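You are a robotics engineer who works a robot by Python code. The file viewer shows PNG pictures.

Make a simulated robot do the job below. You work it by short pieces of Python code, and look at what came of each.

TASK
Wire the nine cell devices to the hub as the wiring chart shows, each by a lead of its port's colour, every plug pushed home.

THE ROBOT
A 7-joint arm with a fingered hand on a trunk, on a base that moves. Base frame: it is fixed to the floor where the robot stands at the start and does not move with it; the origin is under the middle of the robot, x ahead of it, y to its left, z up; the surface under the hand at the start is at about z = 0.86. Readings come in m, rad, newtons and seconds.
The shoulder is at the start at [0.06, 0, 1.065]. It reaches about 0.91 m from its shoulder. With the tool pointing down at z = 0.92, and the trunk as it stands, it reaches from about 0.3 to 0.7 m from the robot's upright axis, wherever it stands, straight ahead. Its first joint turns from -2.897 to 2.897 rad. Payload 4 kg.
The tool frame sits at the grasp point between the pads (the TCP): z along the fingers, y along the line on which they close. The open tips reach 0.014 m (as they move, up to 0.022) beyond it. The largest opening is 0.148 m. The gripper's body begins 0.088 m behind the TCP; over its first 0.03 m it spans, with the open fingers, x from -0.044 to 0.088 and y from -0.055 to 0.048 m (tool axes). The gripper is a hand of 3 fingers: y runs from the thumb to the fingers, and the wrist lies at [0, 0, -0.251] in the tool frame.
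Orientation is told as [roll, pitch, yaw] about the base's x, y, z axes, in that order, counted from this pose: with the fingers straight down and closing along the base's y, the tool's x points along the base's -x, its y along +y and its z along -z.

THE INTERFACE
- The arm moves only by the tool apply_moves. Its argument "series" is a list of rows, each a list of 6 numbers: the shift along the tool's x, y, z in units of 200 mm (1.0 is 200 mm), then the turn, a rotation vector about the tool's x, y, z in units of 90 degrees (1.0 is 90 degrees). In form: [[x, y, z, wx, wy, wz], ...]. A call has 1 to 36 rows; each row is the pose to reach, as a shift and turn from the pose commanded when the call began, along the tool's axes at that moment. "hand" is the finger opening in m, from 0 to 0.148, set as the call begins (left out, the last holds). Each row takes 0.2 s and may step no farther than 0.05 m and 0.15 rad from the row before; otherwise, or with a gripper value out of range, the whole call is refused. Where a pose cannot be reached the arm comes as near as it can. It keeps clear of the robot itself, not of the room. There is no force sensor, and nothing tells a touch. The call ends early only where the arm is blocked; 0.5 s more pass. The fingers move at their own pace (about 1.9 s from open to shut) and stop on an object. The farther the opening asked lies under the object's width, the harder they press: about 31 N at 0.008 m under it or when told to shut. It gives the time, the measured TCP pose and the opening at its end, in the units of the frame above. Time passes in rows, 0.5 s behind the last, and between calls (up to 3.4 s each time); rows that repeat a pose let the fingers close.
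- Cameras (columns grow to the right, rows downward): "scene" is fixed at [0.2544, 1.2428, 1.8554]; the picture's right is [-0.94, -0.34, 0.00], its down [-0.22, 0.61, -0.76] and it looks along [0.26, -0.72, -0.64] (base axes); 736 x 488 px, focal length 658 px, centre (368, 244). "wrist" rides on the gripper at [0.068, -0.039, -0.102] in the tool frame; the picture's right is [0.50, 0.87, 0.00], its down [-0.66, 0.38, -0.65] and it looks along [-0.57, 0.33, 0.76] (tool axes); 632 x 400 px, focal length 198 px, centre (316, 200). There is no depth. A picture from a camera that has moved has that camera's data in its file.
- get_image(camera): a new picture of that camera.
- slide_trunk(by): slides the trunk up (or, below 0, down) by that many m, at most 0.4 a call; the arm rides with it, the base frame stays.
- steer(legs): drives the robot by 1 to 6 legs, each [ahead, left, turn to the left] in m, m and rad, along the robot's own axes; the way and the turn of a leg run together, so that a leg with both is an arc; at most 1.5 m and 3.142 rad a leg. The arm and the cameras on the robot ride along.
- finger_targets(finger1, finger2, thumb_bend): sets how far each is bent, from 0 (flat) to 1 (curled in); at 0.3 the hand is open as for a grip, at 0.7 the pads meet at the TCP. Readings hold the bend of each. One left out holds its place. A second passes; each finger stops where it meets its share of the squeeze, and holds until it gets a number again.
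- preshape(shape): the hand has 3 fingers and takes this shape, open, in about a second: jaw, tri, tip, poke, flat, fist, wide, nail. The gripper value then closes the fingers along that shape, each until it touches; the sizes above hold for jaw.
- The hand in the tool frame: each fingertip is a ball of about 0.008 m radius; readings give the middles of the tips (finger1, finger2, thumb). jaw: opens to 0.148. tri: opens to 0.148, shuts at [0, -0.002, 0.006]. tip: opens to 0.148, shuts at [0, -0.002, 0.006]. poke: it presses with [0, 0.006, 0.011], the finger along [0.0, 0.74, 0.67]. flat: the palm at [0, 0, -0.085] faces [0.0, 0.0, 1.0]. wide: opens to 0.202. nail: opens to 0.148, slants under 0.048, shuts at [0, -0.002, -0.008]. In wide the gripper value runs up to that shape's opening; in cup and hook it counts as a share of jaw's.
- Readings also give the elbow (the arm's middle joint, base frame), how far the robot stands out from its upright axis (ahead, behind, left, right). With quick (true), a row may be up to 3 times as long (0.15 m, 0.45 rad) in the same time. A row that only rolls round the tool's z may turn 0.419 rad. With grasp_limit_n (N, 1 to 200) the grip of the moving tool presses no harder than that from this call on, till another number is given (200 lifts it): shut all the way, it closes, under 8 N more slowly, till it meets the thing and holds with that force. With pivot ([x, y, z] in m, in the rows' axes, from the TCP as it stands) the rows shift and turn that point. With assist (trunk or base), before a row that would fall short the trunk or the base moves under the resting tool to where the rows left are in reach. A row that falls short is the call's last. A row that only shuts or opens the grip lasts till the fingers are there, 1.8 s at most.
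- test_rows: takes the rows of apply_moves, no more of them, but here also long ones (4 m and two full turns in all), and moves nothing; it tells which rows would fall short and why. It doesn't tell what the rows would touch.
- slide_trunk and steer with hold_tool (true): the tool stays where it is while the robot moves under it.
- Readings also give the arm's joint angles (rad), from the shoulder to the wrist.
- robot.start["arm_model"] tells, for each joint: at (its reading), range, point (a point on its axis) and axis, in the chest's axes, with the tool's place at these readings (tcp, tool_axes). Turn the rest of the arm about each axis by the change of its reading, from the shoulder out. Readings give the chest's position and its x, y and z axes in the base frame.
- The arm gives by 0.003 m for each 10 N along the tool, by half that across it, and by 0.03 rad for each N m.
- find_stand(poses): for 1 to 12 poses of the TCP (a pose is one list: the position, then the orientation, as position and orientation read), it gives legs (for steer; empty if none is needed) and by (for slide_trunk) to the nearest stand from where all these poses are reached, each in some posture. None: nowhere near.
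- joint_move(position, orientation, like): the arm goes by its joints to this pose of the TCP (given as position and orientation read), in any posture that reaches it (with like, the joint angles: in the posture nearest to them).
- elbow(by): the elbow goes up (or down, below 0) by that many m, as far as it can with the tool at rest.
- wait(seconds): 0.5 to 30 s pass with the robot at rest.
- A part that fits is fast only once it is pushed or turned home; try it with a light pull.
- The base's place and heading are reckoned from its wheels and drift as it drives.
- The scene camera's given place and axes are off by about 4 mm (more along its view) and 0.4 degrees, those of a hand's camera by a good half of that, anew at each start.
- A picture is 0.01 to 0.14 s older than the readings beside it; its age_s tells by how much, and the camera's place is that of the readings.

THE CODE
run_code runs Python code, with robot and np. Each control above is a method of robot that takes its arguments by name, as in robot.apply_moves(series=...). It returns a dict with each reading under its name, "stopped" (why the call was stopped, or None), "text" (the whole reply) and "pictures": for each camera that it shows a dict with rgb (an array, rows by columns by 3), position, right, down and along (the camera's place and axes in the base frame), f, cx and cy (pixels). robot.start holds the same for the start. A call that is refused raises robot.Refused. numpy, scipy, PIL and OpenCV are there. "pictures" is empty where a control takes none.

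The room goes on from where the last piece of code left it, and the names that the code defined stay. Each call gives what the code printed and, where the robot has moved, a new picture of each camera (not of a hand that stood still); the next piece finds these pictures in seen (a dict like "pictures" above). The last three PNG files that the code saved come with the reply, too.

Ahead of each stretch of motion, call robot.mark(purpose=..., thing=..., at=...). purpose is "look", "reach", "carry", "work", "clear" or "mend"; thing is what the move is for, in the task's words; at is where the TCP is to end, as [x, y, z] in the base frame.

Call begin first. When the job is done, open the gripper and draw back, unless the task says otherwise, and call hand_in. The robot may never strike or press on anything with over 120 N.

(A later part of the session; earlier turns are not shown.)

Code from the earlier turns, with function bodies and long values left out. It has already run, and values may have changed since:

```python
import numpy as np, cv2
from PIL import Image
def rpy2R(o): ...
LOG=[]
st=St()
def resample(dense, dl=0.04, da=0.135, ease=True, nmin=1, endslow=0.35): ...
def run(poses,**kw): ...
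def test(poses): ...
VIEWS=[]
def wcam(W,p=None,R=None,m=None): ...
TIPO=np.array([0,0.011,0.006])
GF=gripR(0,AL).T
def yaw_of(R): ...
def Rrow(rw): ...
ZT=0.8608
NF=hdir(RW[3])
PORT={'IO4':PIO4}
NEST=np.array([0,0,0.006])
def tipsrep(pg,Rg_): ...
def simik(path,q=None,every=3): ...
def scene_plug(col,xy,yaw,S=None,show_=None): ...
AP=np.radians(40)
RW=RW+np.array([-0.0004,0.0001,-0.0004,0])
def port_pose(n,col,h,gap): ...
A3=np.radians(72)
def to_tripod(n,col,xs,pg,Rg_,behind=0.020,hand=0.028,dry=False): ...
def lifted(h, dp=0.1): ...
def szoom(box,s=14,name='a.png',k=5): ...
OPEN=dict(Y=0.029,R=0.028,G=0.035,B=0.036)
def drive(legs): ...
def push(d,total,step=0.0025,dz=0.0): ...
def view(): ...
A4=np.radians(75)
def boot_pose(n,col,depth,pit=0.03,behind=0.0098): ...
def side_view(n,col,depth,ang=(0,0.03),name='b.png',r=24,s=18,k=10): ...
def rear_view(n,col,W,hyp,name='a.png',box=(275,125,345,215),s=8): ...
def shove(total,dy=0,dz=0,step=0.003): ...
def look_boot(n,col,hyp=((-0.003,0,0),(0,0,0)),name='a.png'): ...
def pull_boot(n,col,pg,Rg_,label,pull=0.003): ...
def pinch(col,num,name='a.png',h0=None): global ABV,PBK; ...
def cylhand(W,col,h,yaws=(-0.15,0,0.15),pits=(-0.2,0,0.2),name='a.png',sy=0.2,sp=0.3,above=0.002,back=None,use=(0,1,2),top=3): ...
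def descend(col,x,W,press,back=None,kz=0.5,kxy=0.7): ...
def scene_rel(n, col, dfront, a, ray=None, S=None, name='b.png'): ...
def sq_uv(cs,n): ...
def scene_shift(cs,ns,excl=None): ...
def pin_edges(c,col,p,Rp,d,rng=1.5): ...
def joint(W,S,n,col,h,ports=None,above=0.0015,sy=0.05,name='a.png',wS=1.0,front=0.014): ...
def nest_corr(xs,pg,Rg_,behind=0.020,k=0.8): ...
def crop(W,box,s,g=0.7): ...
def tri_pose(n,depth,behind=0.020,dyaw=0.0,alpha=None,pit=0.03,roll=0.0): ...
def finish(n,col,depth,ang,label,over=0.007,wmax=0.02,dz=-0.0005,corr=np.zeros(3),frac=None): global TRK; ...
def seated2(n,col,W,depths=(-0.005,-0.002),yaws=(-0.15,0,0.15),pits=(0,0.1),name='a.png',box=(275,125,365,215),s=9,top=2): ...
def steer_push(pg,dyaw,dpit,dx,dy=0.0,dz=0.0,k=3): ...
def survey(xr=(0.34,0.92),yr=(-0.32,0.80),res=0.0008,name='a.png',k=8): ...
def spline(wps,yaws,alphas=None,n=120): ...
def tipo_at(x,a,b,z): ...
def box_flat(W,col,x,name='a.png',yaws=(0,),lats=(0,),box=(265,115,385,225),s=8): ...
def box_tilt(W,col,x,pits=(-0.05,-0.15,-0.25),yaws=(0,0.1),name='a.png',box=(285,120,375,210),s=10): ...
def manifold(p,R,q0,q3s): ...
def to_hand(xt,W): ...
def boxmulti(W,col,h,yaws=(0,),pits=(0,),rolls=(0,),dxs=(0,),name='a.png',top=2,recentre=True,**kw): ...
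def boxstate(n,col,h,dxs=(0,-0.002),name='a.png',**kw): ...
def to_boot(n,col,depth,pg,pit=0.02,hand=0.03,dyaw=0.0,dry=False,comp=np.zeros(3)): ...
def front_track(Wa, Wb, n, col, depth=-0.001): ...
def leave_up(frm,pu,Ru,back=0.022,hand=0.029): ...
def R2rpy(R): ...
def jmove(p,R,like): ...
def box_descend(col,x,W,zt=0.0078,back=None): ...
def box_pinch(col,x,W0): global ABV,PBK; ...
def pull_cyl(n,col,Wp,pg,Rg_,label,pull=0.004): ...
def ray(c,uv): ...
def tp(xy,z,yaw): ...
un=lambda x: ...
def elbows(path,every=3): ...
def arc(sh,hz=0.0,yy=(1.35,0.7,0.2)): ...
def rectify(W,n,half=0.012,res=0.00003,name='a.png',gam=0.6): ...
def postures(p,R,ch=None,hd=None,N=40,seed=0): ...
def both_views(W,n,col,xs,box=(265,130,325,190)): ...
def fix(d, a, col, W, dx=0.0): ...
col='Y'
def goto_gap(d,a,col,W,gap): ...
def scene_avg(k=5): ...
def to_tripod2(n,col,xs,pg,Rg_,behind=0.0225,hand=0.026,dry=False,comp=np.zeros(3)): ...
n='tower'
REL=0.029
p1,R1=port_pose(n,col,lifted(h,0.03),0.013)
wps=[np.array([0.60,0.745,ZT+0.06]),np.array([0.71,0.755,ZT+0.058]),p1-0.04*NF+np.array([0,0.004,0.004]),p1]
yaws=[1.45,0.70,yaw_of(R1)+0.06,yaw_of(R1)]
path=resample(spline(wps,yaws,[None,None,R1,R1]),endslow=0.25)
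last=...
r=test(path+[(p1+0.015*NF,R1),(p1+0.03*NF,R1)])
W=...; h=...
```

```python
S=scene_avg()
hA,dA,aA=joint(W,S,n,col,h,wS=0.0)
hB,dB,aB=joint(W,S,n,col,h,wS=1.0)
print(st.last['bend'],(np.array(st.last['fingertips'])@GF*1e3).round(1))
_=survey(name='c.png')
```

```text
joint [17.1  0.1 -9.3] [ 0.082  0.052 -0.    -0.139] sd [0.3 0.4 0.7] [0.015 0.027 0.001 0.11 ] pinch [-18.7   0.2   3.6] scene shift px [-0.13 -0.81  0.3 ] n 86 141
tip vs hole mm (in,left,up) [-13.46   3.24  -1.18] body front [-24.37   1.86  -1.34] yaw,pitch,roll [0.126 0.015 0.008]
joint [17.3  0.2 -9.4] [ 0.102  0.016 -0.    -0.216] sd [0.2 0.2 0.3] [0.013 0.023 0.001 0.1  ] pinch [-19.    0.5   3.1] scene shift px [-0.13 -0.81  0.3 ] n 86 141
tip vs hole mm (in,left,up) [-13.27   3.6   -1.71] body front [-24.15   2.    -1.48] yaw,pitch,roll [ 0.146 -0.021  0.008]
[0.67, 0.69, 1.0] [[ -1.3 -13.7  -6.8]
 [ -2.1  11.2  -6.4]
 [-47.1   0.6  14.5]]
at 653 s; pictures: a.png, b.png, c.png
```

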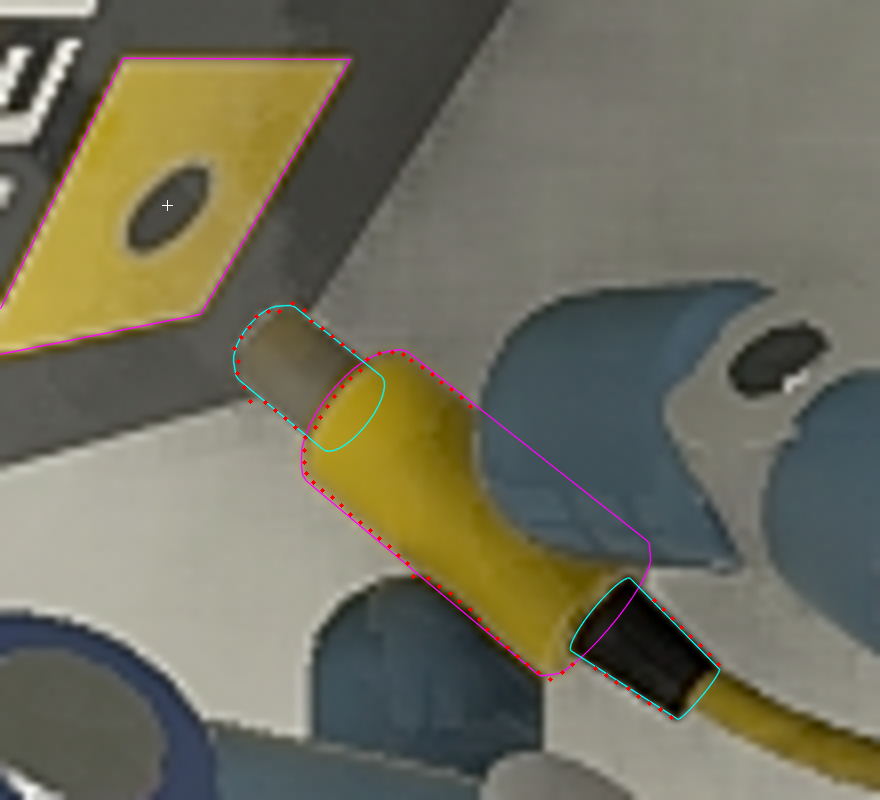

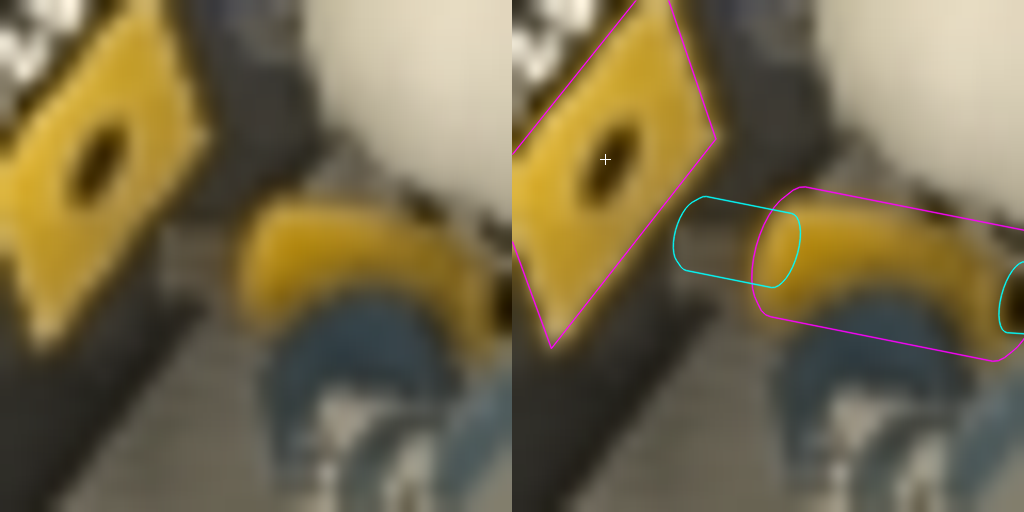

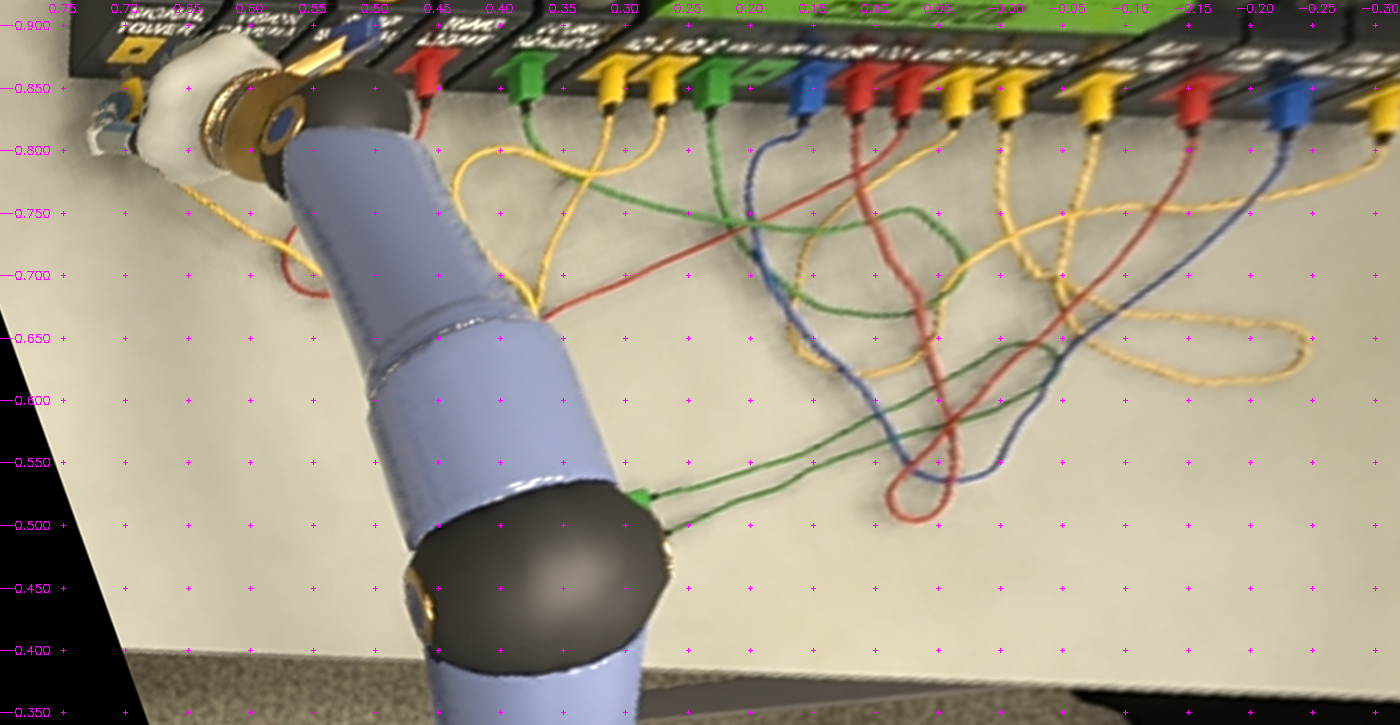

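```python
d=np.array([-0.0133,0.0038,-0.0022]); a=np.array([0.125,0.0,0]); h=hB
r=goto_gap(d,a,col,W,0.0025)
if r is not None:
    W=view(); h,E=cylhand(W,col,h,yaws=(-0.1,0,0.1),pits=(-0.1,0,0.1),name=None)
    S=scene_avg(); hA,dA,aA=joint(W,S,n,col,h,wS=0.0); hB,dB,aB=joint(W,S,n,col,h,wS=1.0)
```

```text
t 654.2 rows 3 err mm [0.5 0.  0.1] rad [0.001 0.001 0.001] q [-0.867, 1.061, -0.991, 1.351, 0.993, 0.585, 2.993] 
in hand 43.4 66 [ 17.1   0.7 -10.2] [0.118 0.024] sd [0.3 0.7 1.1] [0.036 0.067] pinch [-18.7   0.2   4. ]
in hand 43.2 66 [ 17.2   0.9 -10.4] [0.122 0.018] sd [0.3 0.7 1.2] [0.04  0.073] pinch [-18.9   0.2   4.1]
in hand 43.1 66 [ 17.2   0.9 -10.4] [0.122 0.018] sd [0.3 0.7 1.2] [0.04  0.073] pinch [-18.9   0.2   4.1]
joint [17.   0.5 -9.6] [ 0.103  0.053 -0.    -0.132] sd [0.3 0.4 0.6] [0.014 0.025 0.001 0.111] pinch [-18.6   0.2   4. ] scene shift px [-0.24 -0.89  0.31] n 87 115
tip vs hole mm (in,left,up) [-2.66 -0.88  0.38] body front [-13.66  -1.14   0.25] yaw,pitch,roll [0.023 0.011 0.007]
joint [ 18.3   1.8 -11.7] [ 0.062  0.126  0.    -0.019] sd [0.2 0.2 0.3] [0.014 0.025 0.001 0.107] pinch [-19.3  -1.8   7.6] scene shift px [-0.24 -0.89  0.31] n 86 115
tip vs hole mm (in,left,up) [-1.44 -0.08 -0.98] body front [-12.4    0.11  -1.91] yaw,pitch,roll [-0.018  0.084  0.005]
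at 654 s; pictures: scene, wrist, a.png, b.png
```

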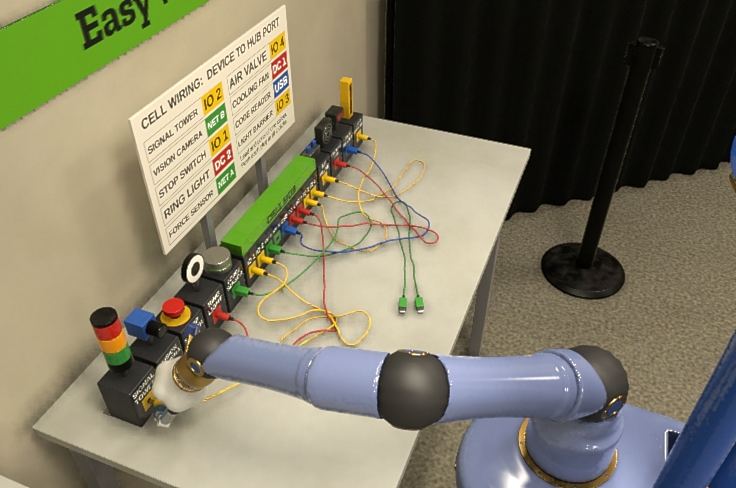

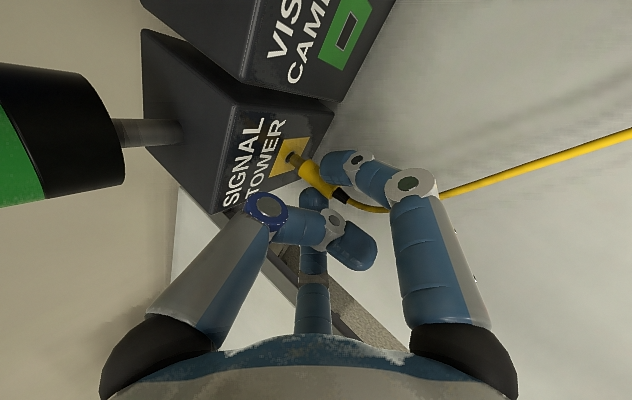

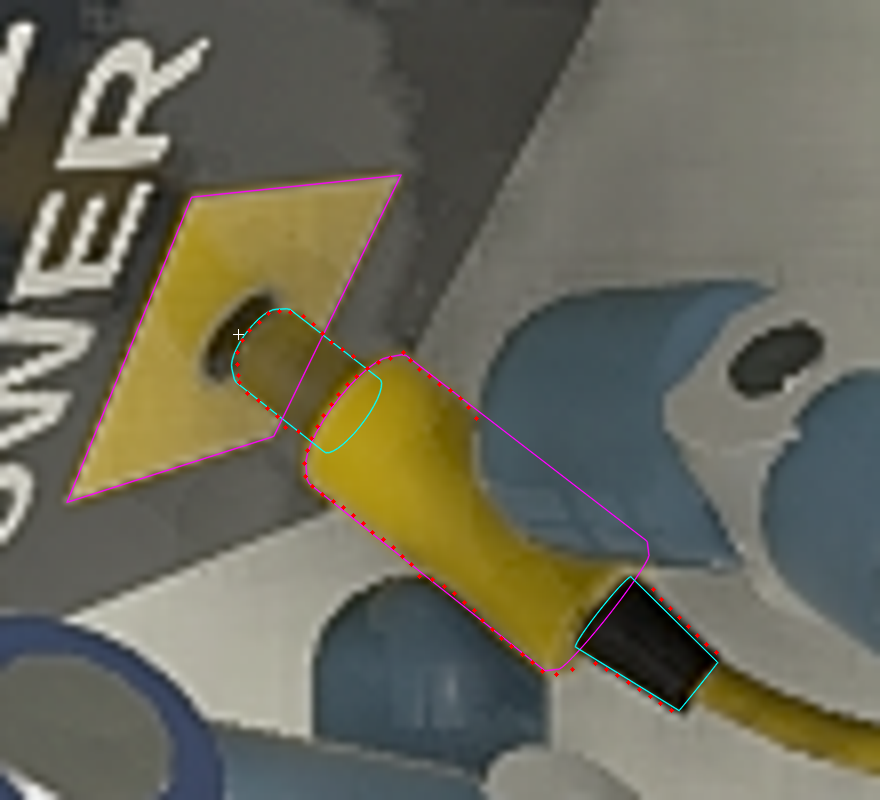

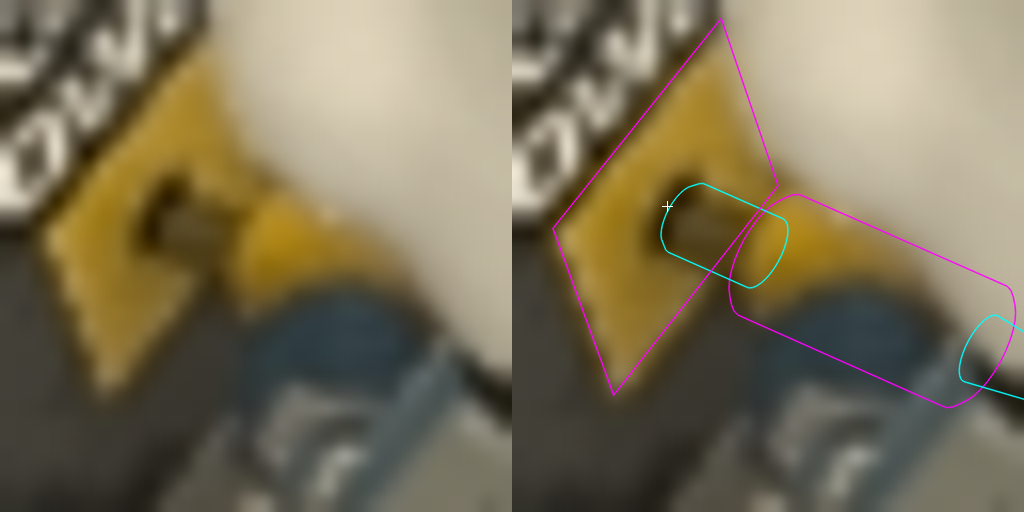

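```python
d=np.array([-0.0022,-0.0003,-0.0007]); h=hA
r=test([(st.p+0.004*NF,st.R),(st.p+0.008*NF,st.R)])
if 'every row is in reach' in r['text']:
    robot.mark(purpose='work',thing='push the yellow plug into the signal tower port',at=(st.p+0.0065*NF).tolist())
    push(d,0.0065)
    W=view(); xs,pg,Rg_=seated2(n,col,W,depths=(-0.011,-0.008,-0.006),top=3); both_views(W,n,col,xs); tipsrep(pg,Rg_)
```

```text
every row is in reach
fingertips at the last pose, as now bent (base frame): [[0.834, 0.706, 0.905], [0.836, 0.73, 0.905], [0.791, 0.724, 0.928]]
t 655.5 rows 4 err mm [-0.2 -0.6  0.7] rad [0.003 0.002 0.002] q [-0.853, 1.075, -0.995, 1.318, 0.986, 0.602, 3.009] 
tower front -8.7 yaw,pitch [0.04  0.054] sd 0.3 [0.02  0.037] n 65 score 47.5
tower front -8.7 yaw,pitch [0.041 0.053] sd 0.3 [0.02  0.038] n 65 score 47.4
tower front -8.7 yaw,pitch [0.04  0.056] sd 0.3 [0.02  0.037] n 65 score 47.3
tips vs port [[-27.8, -13.0, 3.2], [-26.6, 10.4, 5.0], [-70.9, 4.1, 28.0]] [0.67, 0.69, 1.0] 0.0365
at 655 s; pictures: scene, wrist, a.png, b.png
```

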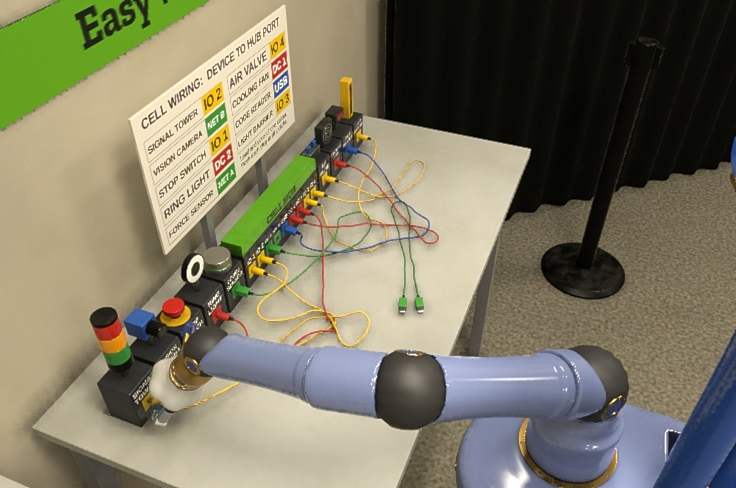

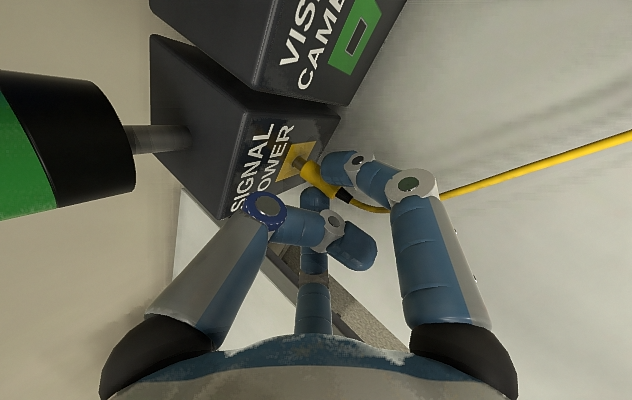

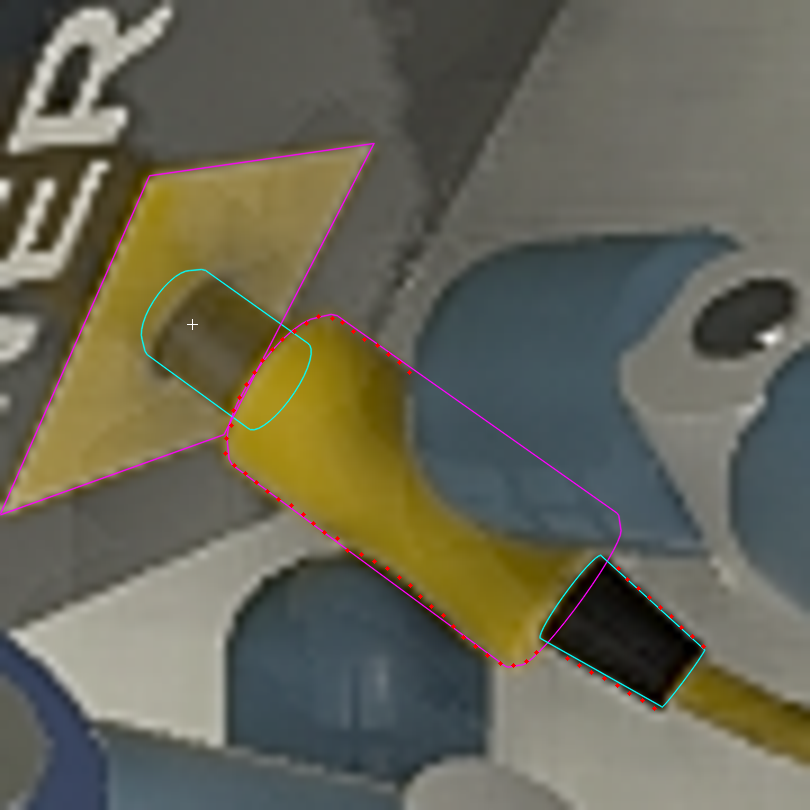

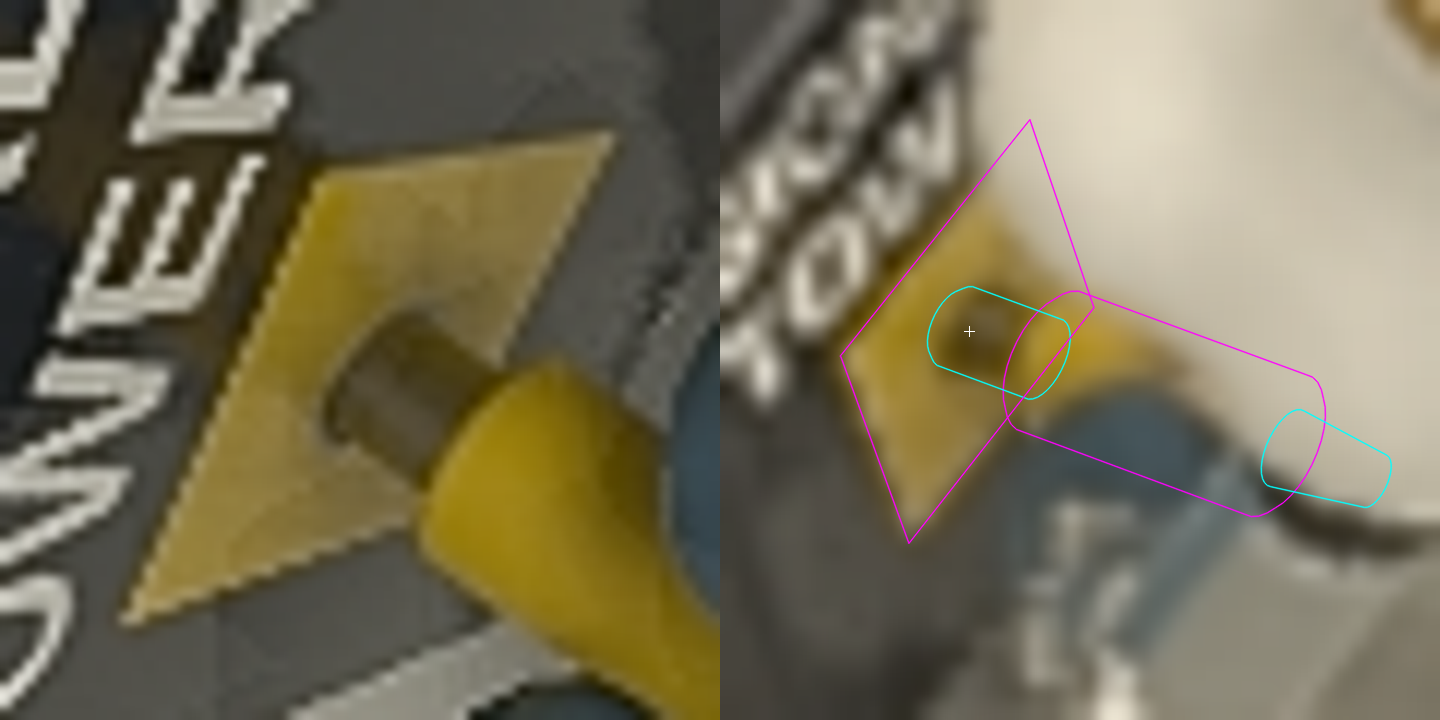

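```python
shove(0.0035,dy=0.0008,dz=-0.0012,step=0.002)
W=view(); xs,pg,Rg_=seated2(n,col,W,depths=(-0.008,-0.006,-0.004),top=3); tipsrep(pg,Rg_)
to_tripod(n,col,xs,pg,Rg_,dry=True)
```

```text
t 656.4 rows 2 err mm [-0.5 -2.9  0.3] rad [ 0.003  0.002 -0.   ] q [-0.845, 1.084, -0.995, 1.297, 0.984, 0.611, 3.018] 
tower front -8.6 yaw,pitch [0.073 0.158] sd 0.3 [0.021 0.042] n 61 score 43.6
tower front -8.6 yaw,pitch [0.074 0.156] sd 0.3 [0.021 0.042] n 61 score 43.5
tower front -8.6 yaw,pitch [0.073 0.159] sd 0.3 [0.021 0.042] n 61 score 43.4
tips vs port [[-24.0, -12.9, 2.8], [-23.9, 9.3, 3.6], [-67.2, 4.3, 27.7]] [0.67, 0.69, 1.0] 0.0358
every row is in reach
fingertips at the last pose, as now bent (base frame): [[0.843, 0.705, 0.89], [0.843, 0.727, 0.889], [0.794, 0.719, 0.883]]
0 [-0.92  1.14 -1.13  1.35  1.17  0.67  2.92] 0.0
2 [-0.99  1.05 -1.04  1.56  1.36  0.38  2.66] 0.0
4 [-1.18  1.33 -1.3   1.73  2.24  0.47  2.09] 0.0
6 [-1.28  1.63 -1.44  1.82  2.7   0.56  1.98] 0.0
8 [-1.27  1.8  -1.51  1.79  2.78  0.57  2.08] 0.0
9 [-1.26  1.8  -1.52  1.78  2.78  0.57  2.09] 0.0
at 656 s; pictures: scene, wrist, a.png
```

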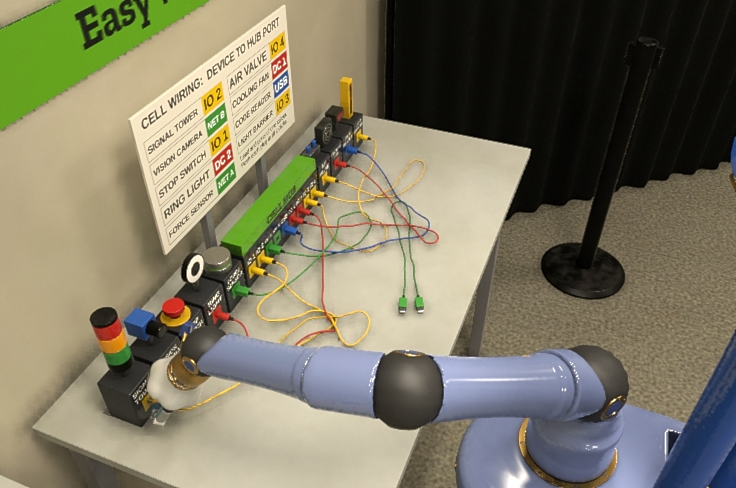

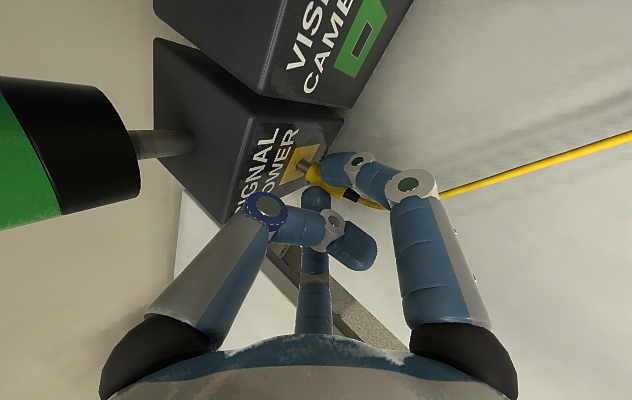

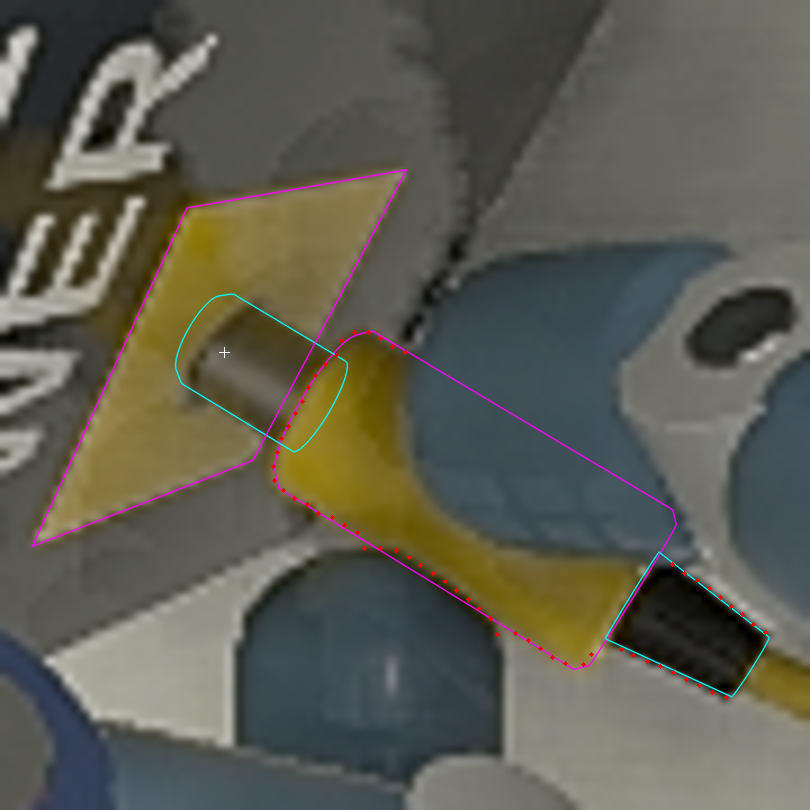

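```python
print(len(VIEWS))
for i,V in enumerate(VIEWS):
    r=V['read']; p=np.array(r['position'])
    if r['t']>540: 
        nn=min(PORT,key=lambda k:np.linalg.norm(PORT[k]-p)); 
        if np.linalg.norm(PORT[nn]-p)<0.06: print(i,round(r['t'],1),nn,r['bend'],(Rrow(RW).T@(V['cmd'][0]-PORT[nn])*1e3).round(1))
```

```text
344
286 540.7 fan [0.69, 0.67, 1.0] [-26.9  -6.4   2.6]
287 541.9 fan [0.69, 0.68, 1.0] [-22.4  -5.6   3.6]
288 543.1 fan [0.63, 0.63, 1.0] [-22.4  -5.6   3.6]
289 545.4 fan [0.63, 0.63, 0.62] [-33.9  -2.8  -1.6]
290 548.2 fan [0.69, 0.68, 0.67] [-22.9  -4.2   0.3]
291 548.7 fan [0.69, 0.68, 0.67] [-32.3  -4.9   1.5]
297 565.3 stop [0.69, 0.67, 1.0] [-46.1   0.2   5.9]
298 566.2 stop [0.69, 0.67, 1.0] [-34.3  -0.8   9.7]
299 567.3 stop [0.69, 0.67, 1.0] [-28.3  -0.6  11.6]
300 567.3 stop [0.69, 0.67, 1.0] [-28.3  -0.6  11.6]
301 568.7 stop [0.69, 0.67, 1.0] [-27.3  -0.2  11.6]
302 569.7 stop [0.68, 0.67, 1.0] [-22.8  -1.2  11.6]
303 571.4 stop [0.63, 0.63, 1.0] [-21.3  -1.   12.1]
304 573.8 stop [0.62, 0.62, 0.63] [-28.1   0.2   3.7]
305 576.3 stop [0.68, 0.69, 0.67] [-15.4   0.1   3.7]
306 576.9 stop [0.68, 0.69, 0.67] [-26.2   0.3   3. ]
311 595.8 ring [0.66, 0.69, 1.0] [-43.4  -0.1   6.5]
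312 596.7 ring [0.66, 0.69, 1.0] [-32.1   1.2   4.6]
313 597.6 ring [0.66, 0.69, 1.0] [-31.7  -0.3   4.3]
314 598.7 ring [0.66, 0.69, 1.0] [-26.2   0.8   4.9]
315 599.7 ring [0.65, 0.68, 1.0] [-22.7   1.4   5.9]
316 600.5 ring [0.65, 0.69, 1.0] [-20.2   1.7   6.4]
317 601.4 ring [0.63, 0.62, 1.0] [-20.2   1.7   6.4]
318 603.8 ring [0.62, 0.62, 0.62] [-30.4   1.3  -0.5]
319 606.7 ring [0.68, 0.68, 0.67] [-16.6   1.    0.5]
320 607.4 ring [0.68, 0.68, 0.67] [-26.9   0.8   1.6]
326 622.8 IO2 [0.66, 0.69, 1.0] [-46.8   0.6   7. ]
327 623.5 IO2 [0.66, 0.69, 1.0] [-35.1   3.4   9.6]
328 624.6 IO2 [0.66, 0.69, 1.0] [-29.3   3.4   8.5]
329 625.8 IO2 [0.66, 0.7, 1.0] [-29.    3.    9.5]
330 626.9 IO2 [0.66, 0.69, 1.0] [-25.    0.8   9.5]
331 629.0 IO2 [0.65, 0.64, 1.0] [-23.    0.2   8.9]
332 631.5 IO2 [0.63, 0.63, 0.63] [-34.9  -0.5  -0.4]
333 634.8 IO2 [0.68, 0.68, 0.68] [-20.6  -0.8   1.2]
334 635.6 IO2 [0.68, 0.68, 0.68] [-29.9  -0.9   2.2]
340 653.3 tower [0.67, 0.69, 1.0] [-41.7   0.9   8.2]
341 654.2 tower [0.67, 0.69, 1.0] [-31.1   0.6  10.4]
342 655.5 tower [0.67, 0.69, 1.0] [-24.6   0.9  11.1]
343 656.4 tower [0.67, 0.69, 1.0] [-21.1   1.7   9.9]
at 656 s; pictures: none, as the robot has not moved
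```

```python
for i,nn in [(300,'stop'),(301,'stop'),(302,'stop'),(303,'stop'),(304,'stop'),(328,'IO2'),(329,'IO2'),(330,'IO2'),(331,'IO2'),(332,'IO2')]:
    V=VIEWS[i]; print(i,end=' ')
    try:
        x_,pg_,Rg2=seated2(nn,'Y',V,depths=(-0.009,-0.006),yaws=(-0.1,0.1),pits=(0,0.12),name=None,top=1)
        print('    tips',((np.array(V['read']['fingertips'])[:2]@GF-pg_)@Rg2*1e3).round(1).tolist())
    except Exception as e: print(e)
both_views(W,n,col,xs)
```

```text
300 stop front -11.5 yaw,pitch [-0.     0.018] sd 0.4 [0.021 0.036] n 69 score 53.6
    tips [[-32.7, -12.2, 3.5], [-33.6, 10.5, 1.2]]
301 stop front -9.4 yaw,pitch [-0.034  0.017] sd 0.4 [0.026 0.042] n 67 score 59.2
    tips [[-31.6, -10.1, 3.4], [-31.8, 12.6, 1.1]]
302 stop front -6.4 yaw,pitch [0.012 0.039] sd 0.5 [0.03  0.052] n 66 score 54.8
    tips [[-29.0, -12.2, 1.0], [-30.0, 11.5, 0.9]]
303 stop front -5.7 yaw,pitch [0.    0.036] sd 0.3 [0.024 0.04 ] n 84 score 70.0
    tips [[-29.1, -19.6, -1.7], [-28.0, 17.8, -1.7]]
304 stop front -5.8 yaw,pitch [0.017 0.006] sd 0.8 [0.029 0.031] n 61 score 43.7
    tips [[-27.4, -19.0, -10.2], [-27.3, 18.7, -10.7]]
328 IO2 front -11.8 yaw,pitch [-0.01   0.042] sd 0.3 [0.021 0.036] n 71 score 44.5
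    tips [[-32.4, -11.5, -0.4], [-34.6, 12.1, 2.4]]
329 IO2 front -9.3 yaw,pitch [-0.076  0.022] sd 0.2 [0.018 0.029] n 73 score 53.8
    tips [[-32.1, -10.4, -0.2], [-32.3, 14.0, 4.5]]
330 IO2 front -6.6 yaw,pitch [-0.047  0.008] sd 0.3 [0.023 0.038] n 72 score 51.8
    tips [[-28.7, -11.1, 0.4], [-29.0, 12.7, 5.4]]
331 IO2 front -6.4 yaw,pitch [ 0.001 -0.028] sd 0.3 [0.023 0.037] n 78 score 60.2
    tips [[-25.7, -15.4, -0.8], [-29.9, 18.1, 1.5]]
332 IO2 front -5.0 yaw,pitch [-0.051  0.034] sd 0.8 [0.032 0.029] n 61 score 46.9
    tips [[-31.2, -17.6, -12.1], [-31.5, 18.4, -12.3]]
at 656 s; pictures: b.png
```

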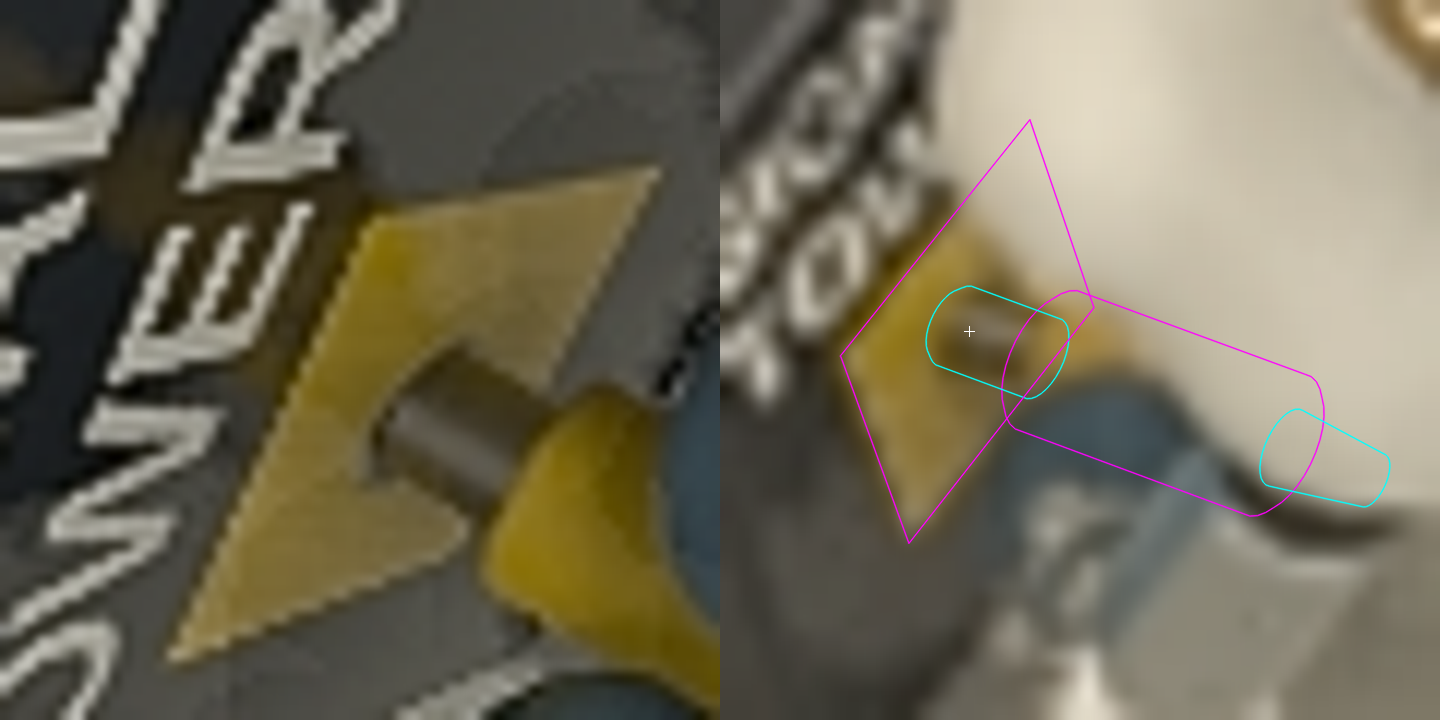

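```python
Rr=Rrow(RW)
run([(st.p+Rr@np.array([0.0002,0.0009,0.0018]),st.R),(st.p+Rr@np.array([0.0004,0.0015,0.0034]),st.R)])
W=view(); xs,pg,Rg_=seated2(n,col,W,depths=(-0.009,-0.007,-0.005),top=3); tipsrep(pg,Rg_)
```

```text
t 657.2 rows 2 err mm [-0.1 -0.7 -0.8] rad [0.001 0.003 0.002] q [-0.859, 1.101, -1.033, 1.288, 1.019, 0.637, 3.009] 
tower front -8.5 yaw,pitch [0.001 0.11 ] sd 0.3 [0.017 0.034] n 59 score 44.9
tower front -8.5 yaw,pitch [0.001 0.109] sd 0.3 [0.017 0.033] n 58 score 44.5
tower front -8.5 yaw,pitch [0.001 0.11 ] sd 0.3 [0.017 0.034] n 59 score 44.4
tips vs port [[-23.4, -10.8, 5.3], [-22.0, 10.9, 6.5], [-67.0, 4.7, 28.6]] [0.67, 0.7, 1.0] 0.0358
at 657 s; pictures: scene, wrist, a.png
```

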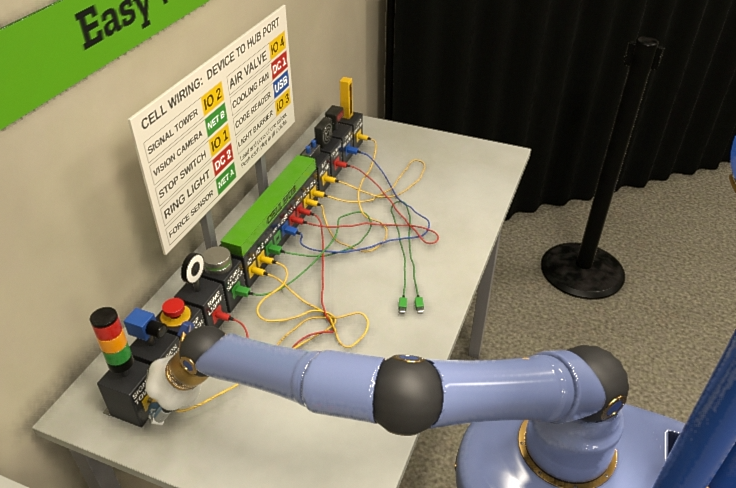

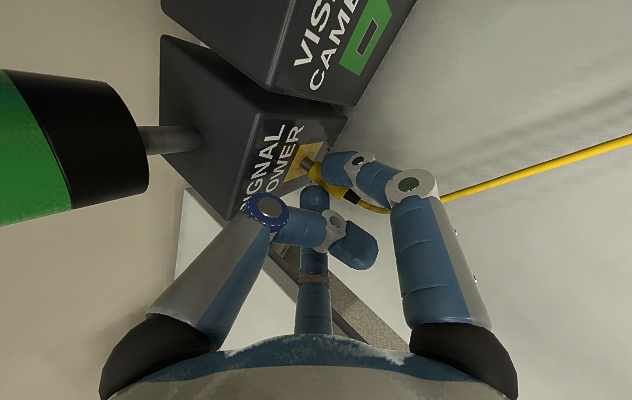

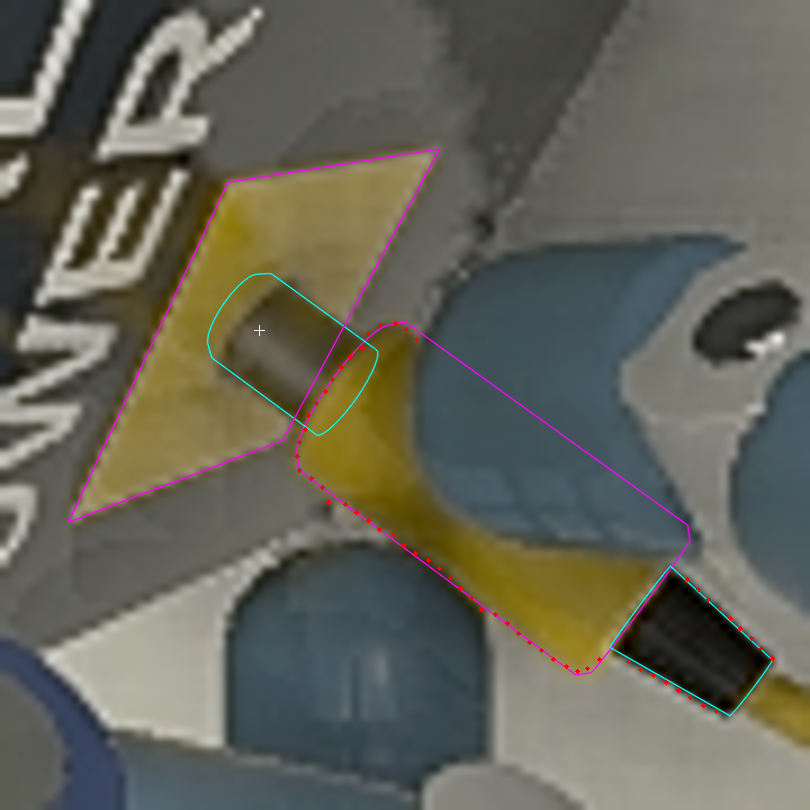

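```python
robot.mark(purpose='mend',thing='grip the yellow plug in the signal tower port anew, on its axis',at=(st.p+Rr@np.array([-0.006,0,-0.009])).tolist())
st.last=robot.finger_targets(finger1=0.635,finger2=0.635)
W=view(); xs,pg,Rg_=seated2(n,col,W,depths=(-0.010,-0.008,-0.006),yaws=(-0.1,0,0.1,0.2),pits=(0,0.1,0.2),top=3); t=tipsrep(pg,Rg_)
```

```text
Traceback (most recent call last):
  File "code443", line 3, in <module>
    W=view(); xs,pg,Rg_=seated2(n,col,W,depths=(-0.010,-0.008,-0.006),yaws=(-0.1,0,0.1,0.2),pits=(0,0.1,0.2),top=3); t=tipsrep(pg,Rg_)
                        ~~~~~~~^^^^^^^^^^^^^^^^^^^^^^^^^^^^^^^^^^^^^^^^^^^^^^^^^^^^^^^^^^^^^^^^^^^^^^^^^^^^^^^^^^^^
  File "code189", line 16, in seated2
    sc,x,E,sd=out[0]
              ~~~^^^
IndexError: list index out of range
at 659 s; pictures: scene, wrist
```

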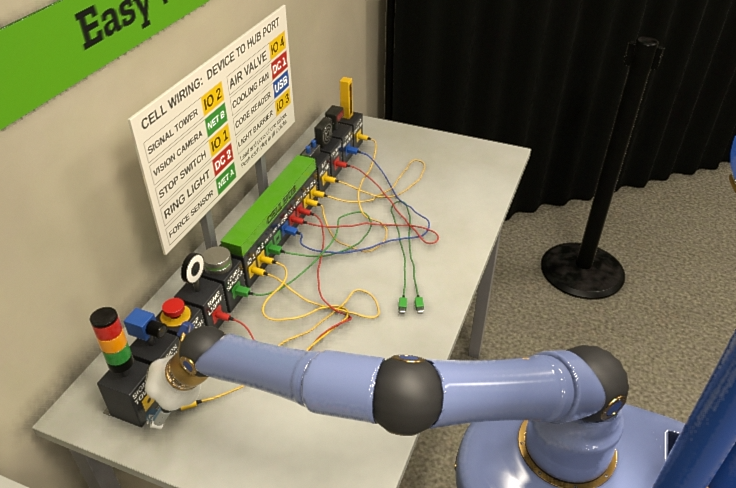

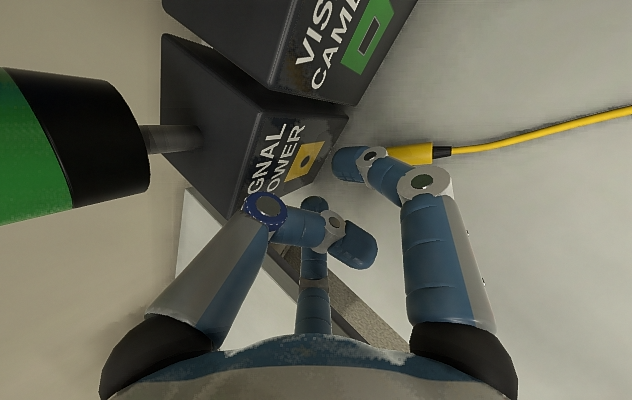

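```python
S=survey(xr=(0.50,0.92),yr=(0.05,0.82),res=0.00055)
```

```text
at 659 s; pictures: a.png
```

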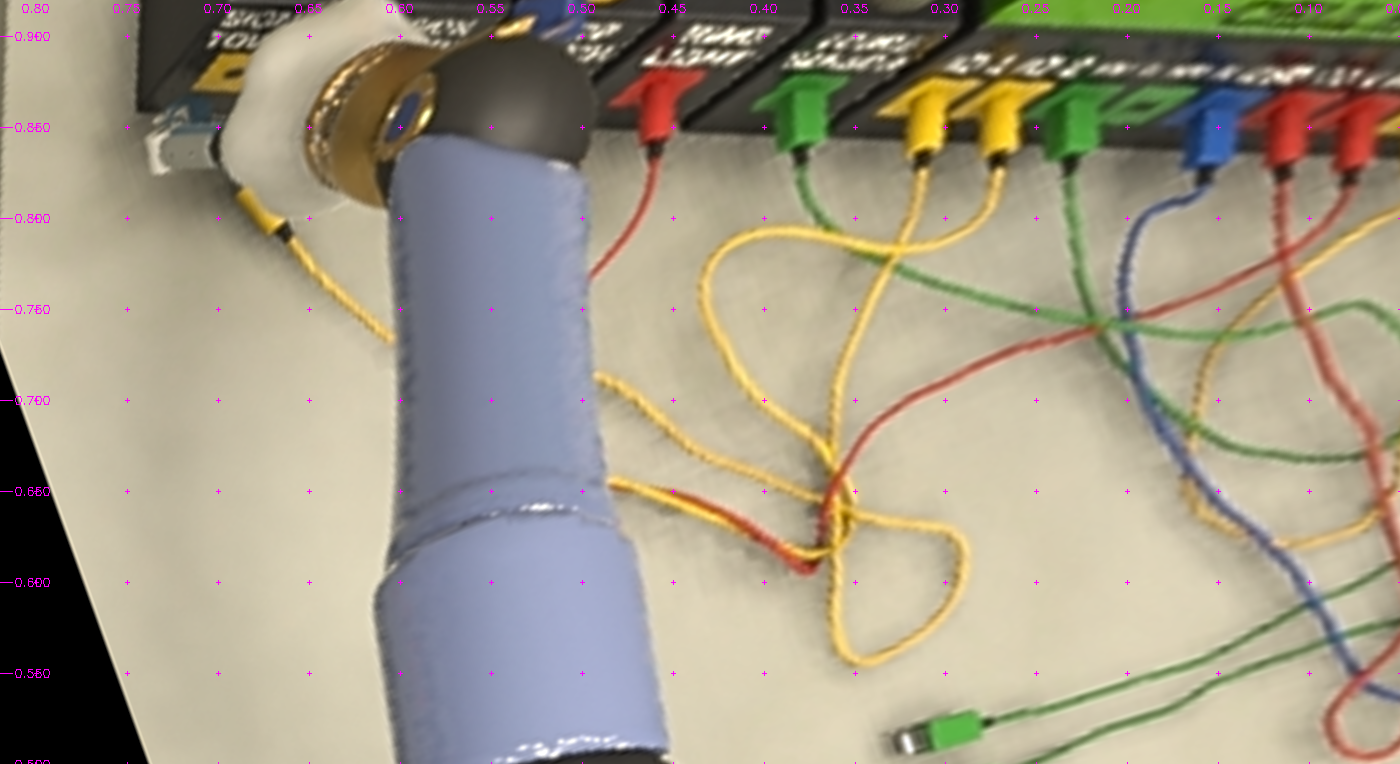

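```python
print(AP,A3,A4,TIPO,NEST,OPEN,REL,GF.round(3))
x=scene_plug(col,[0.815,0.688],0.88,S=S)+np.array([0.003,0.0055,0])
c=wcam(W); z=ZT+0.007
def bp(c,uv,z):
    d=np.array(c['along'])+np.array(c['right'])*(uv[0]-c['cx'])/c['f']+np.array(c['down'])*(uv[1]-c['cy'])/c['f']; p=np.array(c['position']); return p+d*(z-p[2])/d[2]
print('boot start',bp(c,(432,153),z).round(4),'boot end',bp(c,(451,151.5),z).round(4))
ims=[VIEWS[i]['rgb'] for i in (292,293,294,295,296,297)]
for i in (292,293,294,295,296,297): print(i,VIEWS[i]['read']['t'],np.round(VIEWS[i]['read']['position'],3))
Image.fromarray(np.vstack([np.hstack(ims[0:2]),np.hstack(ims[2:4]),np.hstack(ims[4:6])])).save('b.png')
_=szoom((80,280,220,440),s=6,name='c.png')
```

```text
0.6981317007977318 1.2566370614359172 1.3089969389957472 [0.    0.011 0.006] [0.    0.    0.006] {'Y': 0.029, 'R': 0.028, 'G': 0.029, 'B': 0.029} 0.029 [[ 0.    -1.     0.   ]
 [-0.788 -0.    -0.616]
 [ 0.616  0.    -0.788]]
scene plug [0.8117 0.6894 0.7493] 0.324
boot start [0.7968 0.6745 0.8678] boot end [0.7889 0.6682 0.8678]
292 554.3 [0.705 0.327 1.026]
293 559.6 [0.739 0.528 0.909]
294 561.1 [0.739 0.533 0.877]
295 562.1 [0.74  0.536 0.874]
296 562.1 [0.74  0.536 0.874]
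297 565.3 [0.808 0.57  0.903]
at 659 s; pictures: b.png, c.png
```

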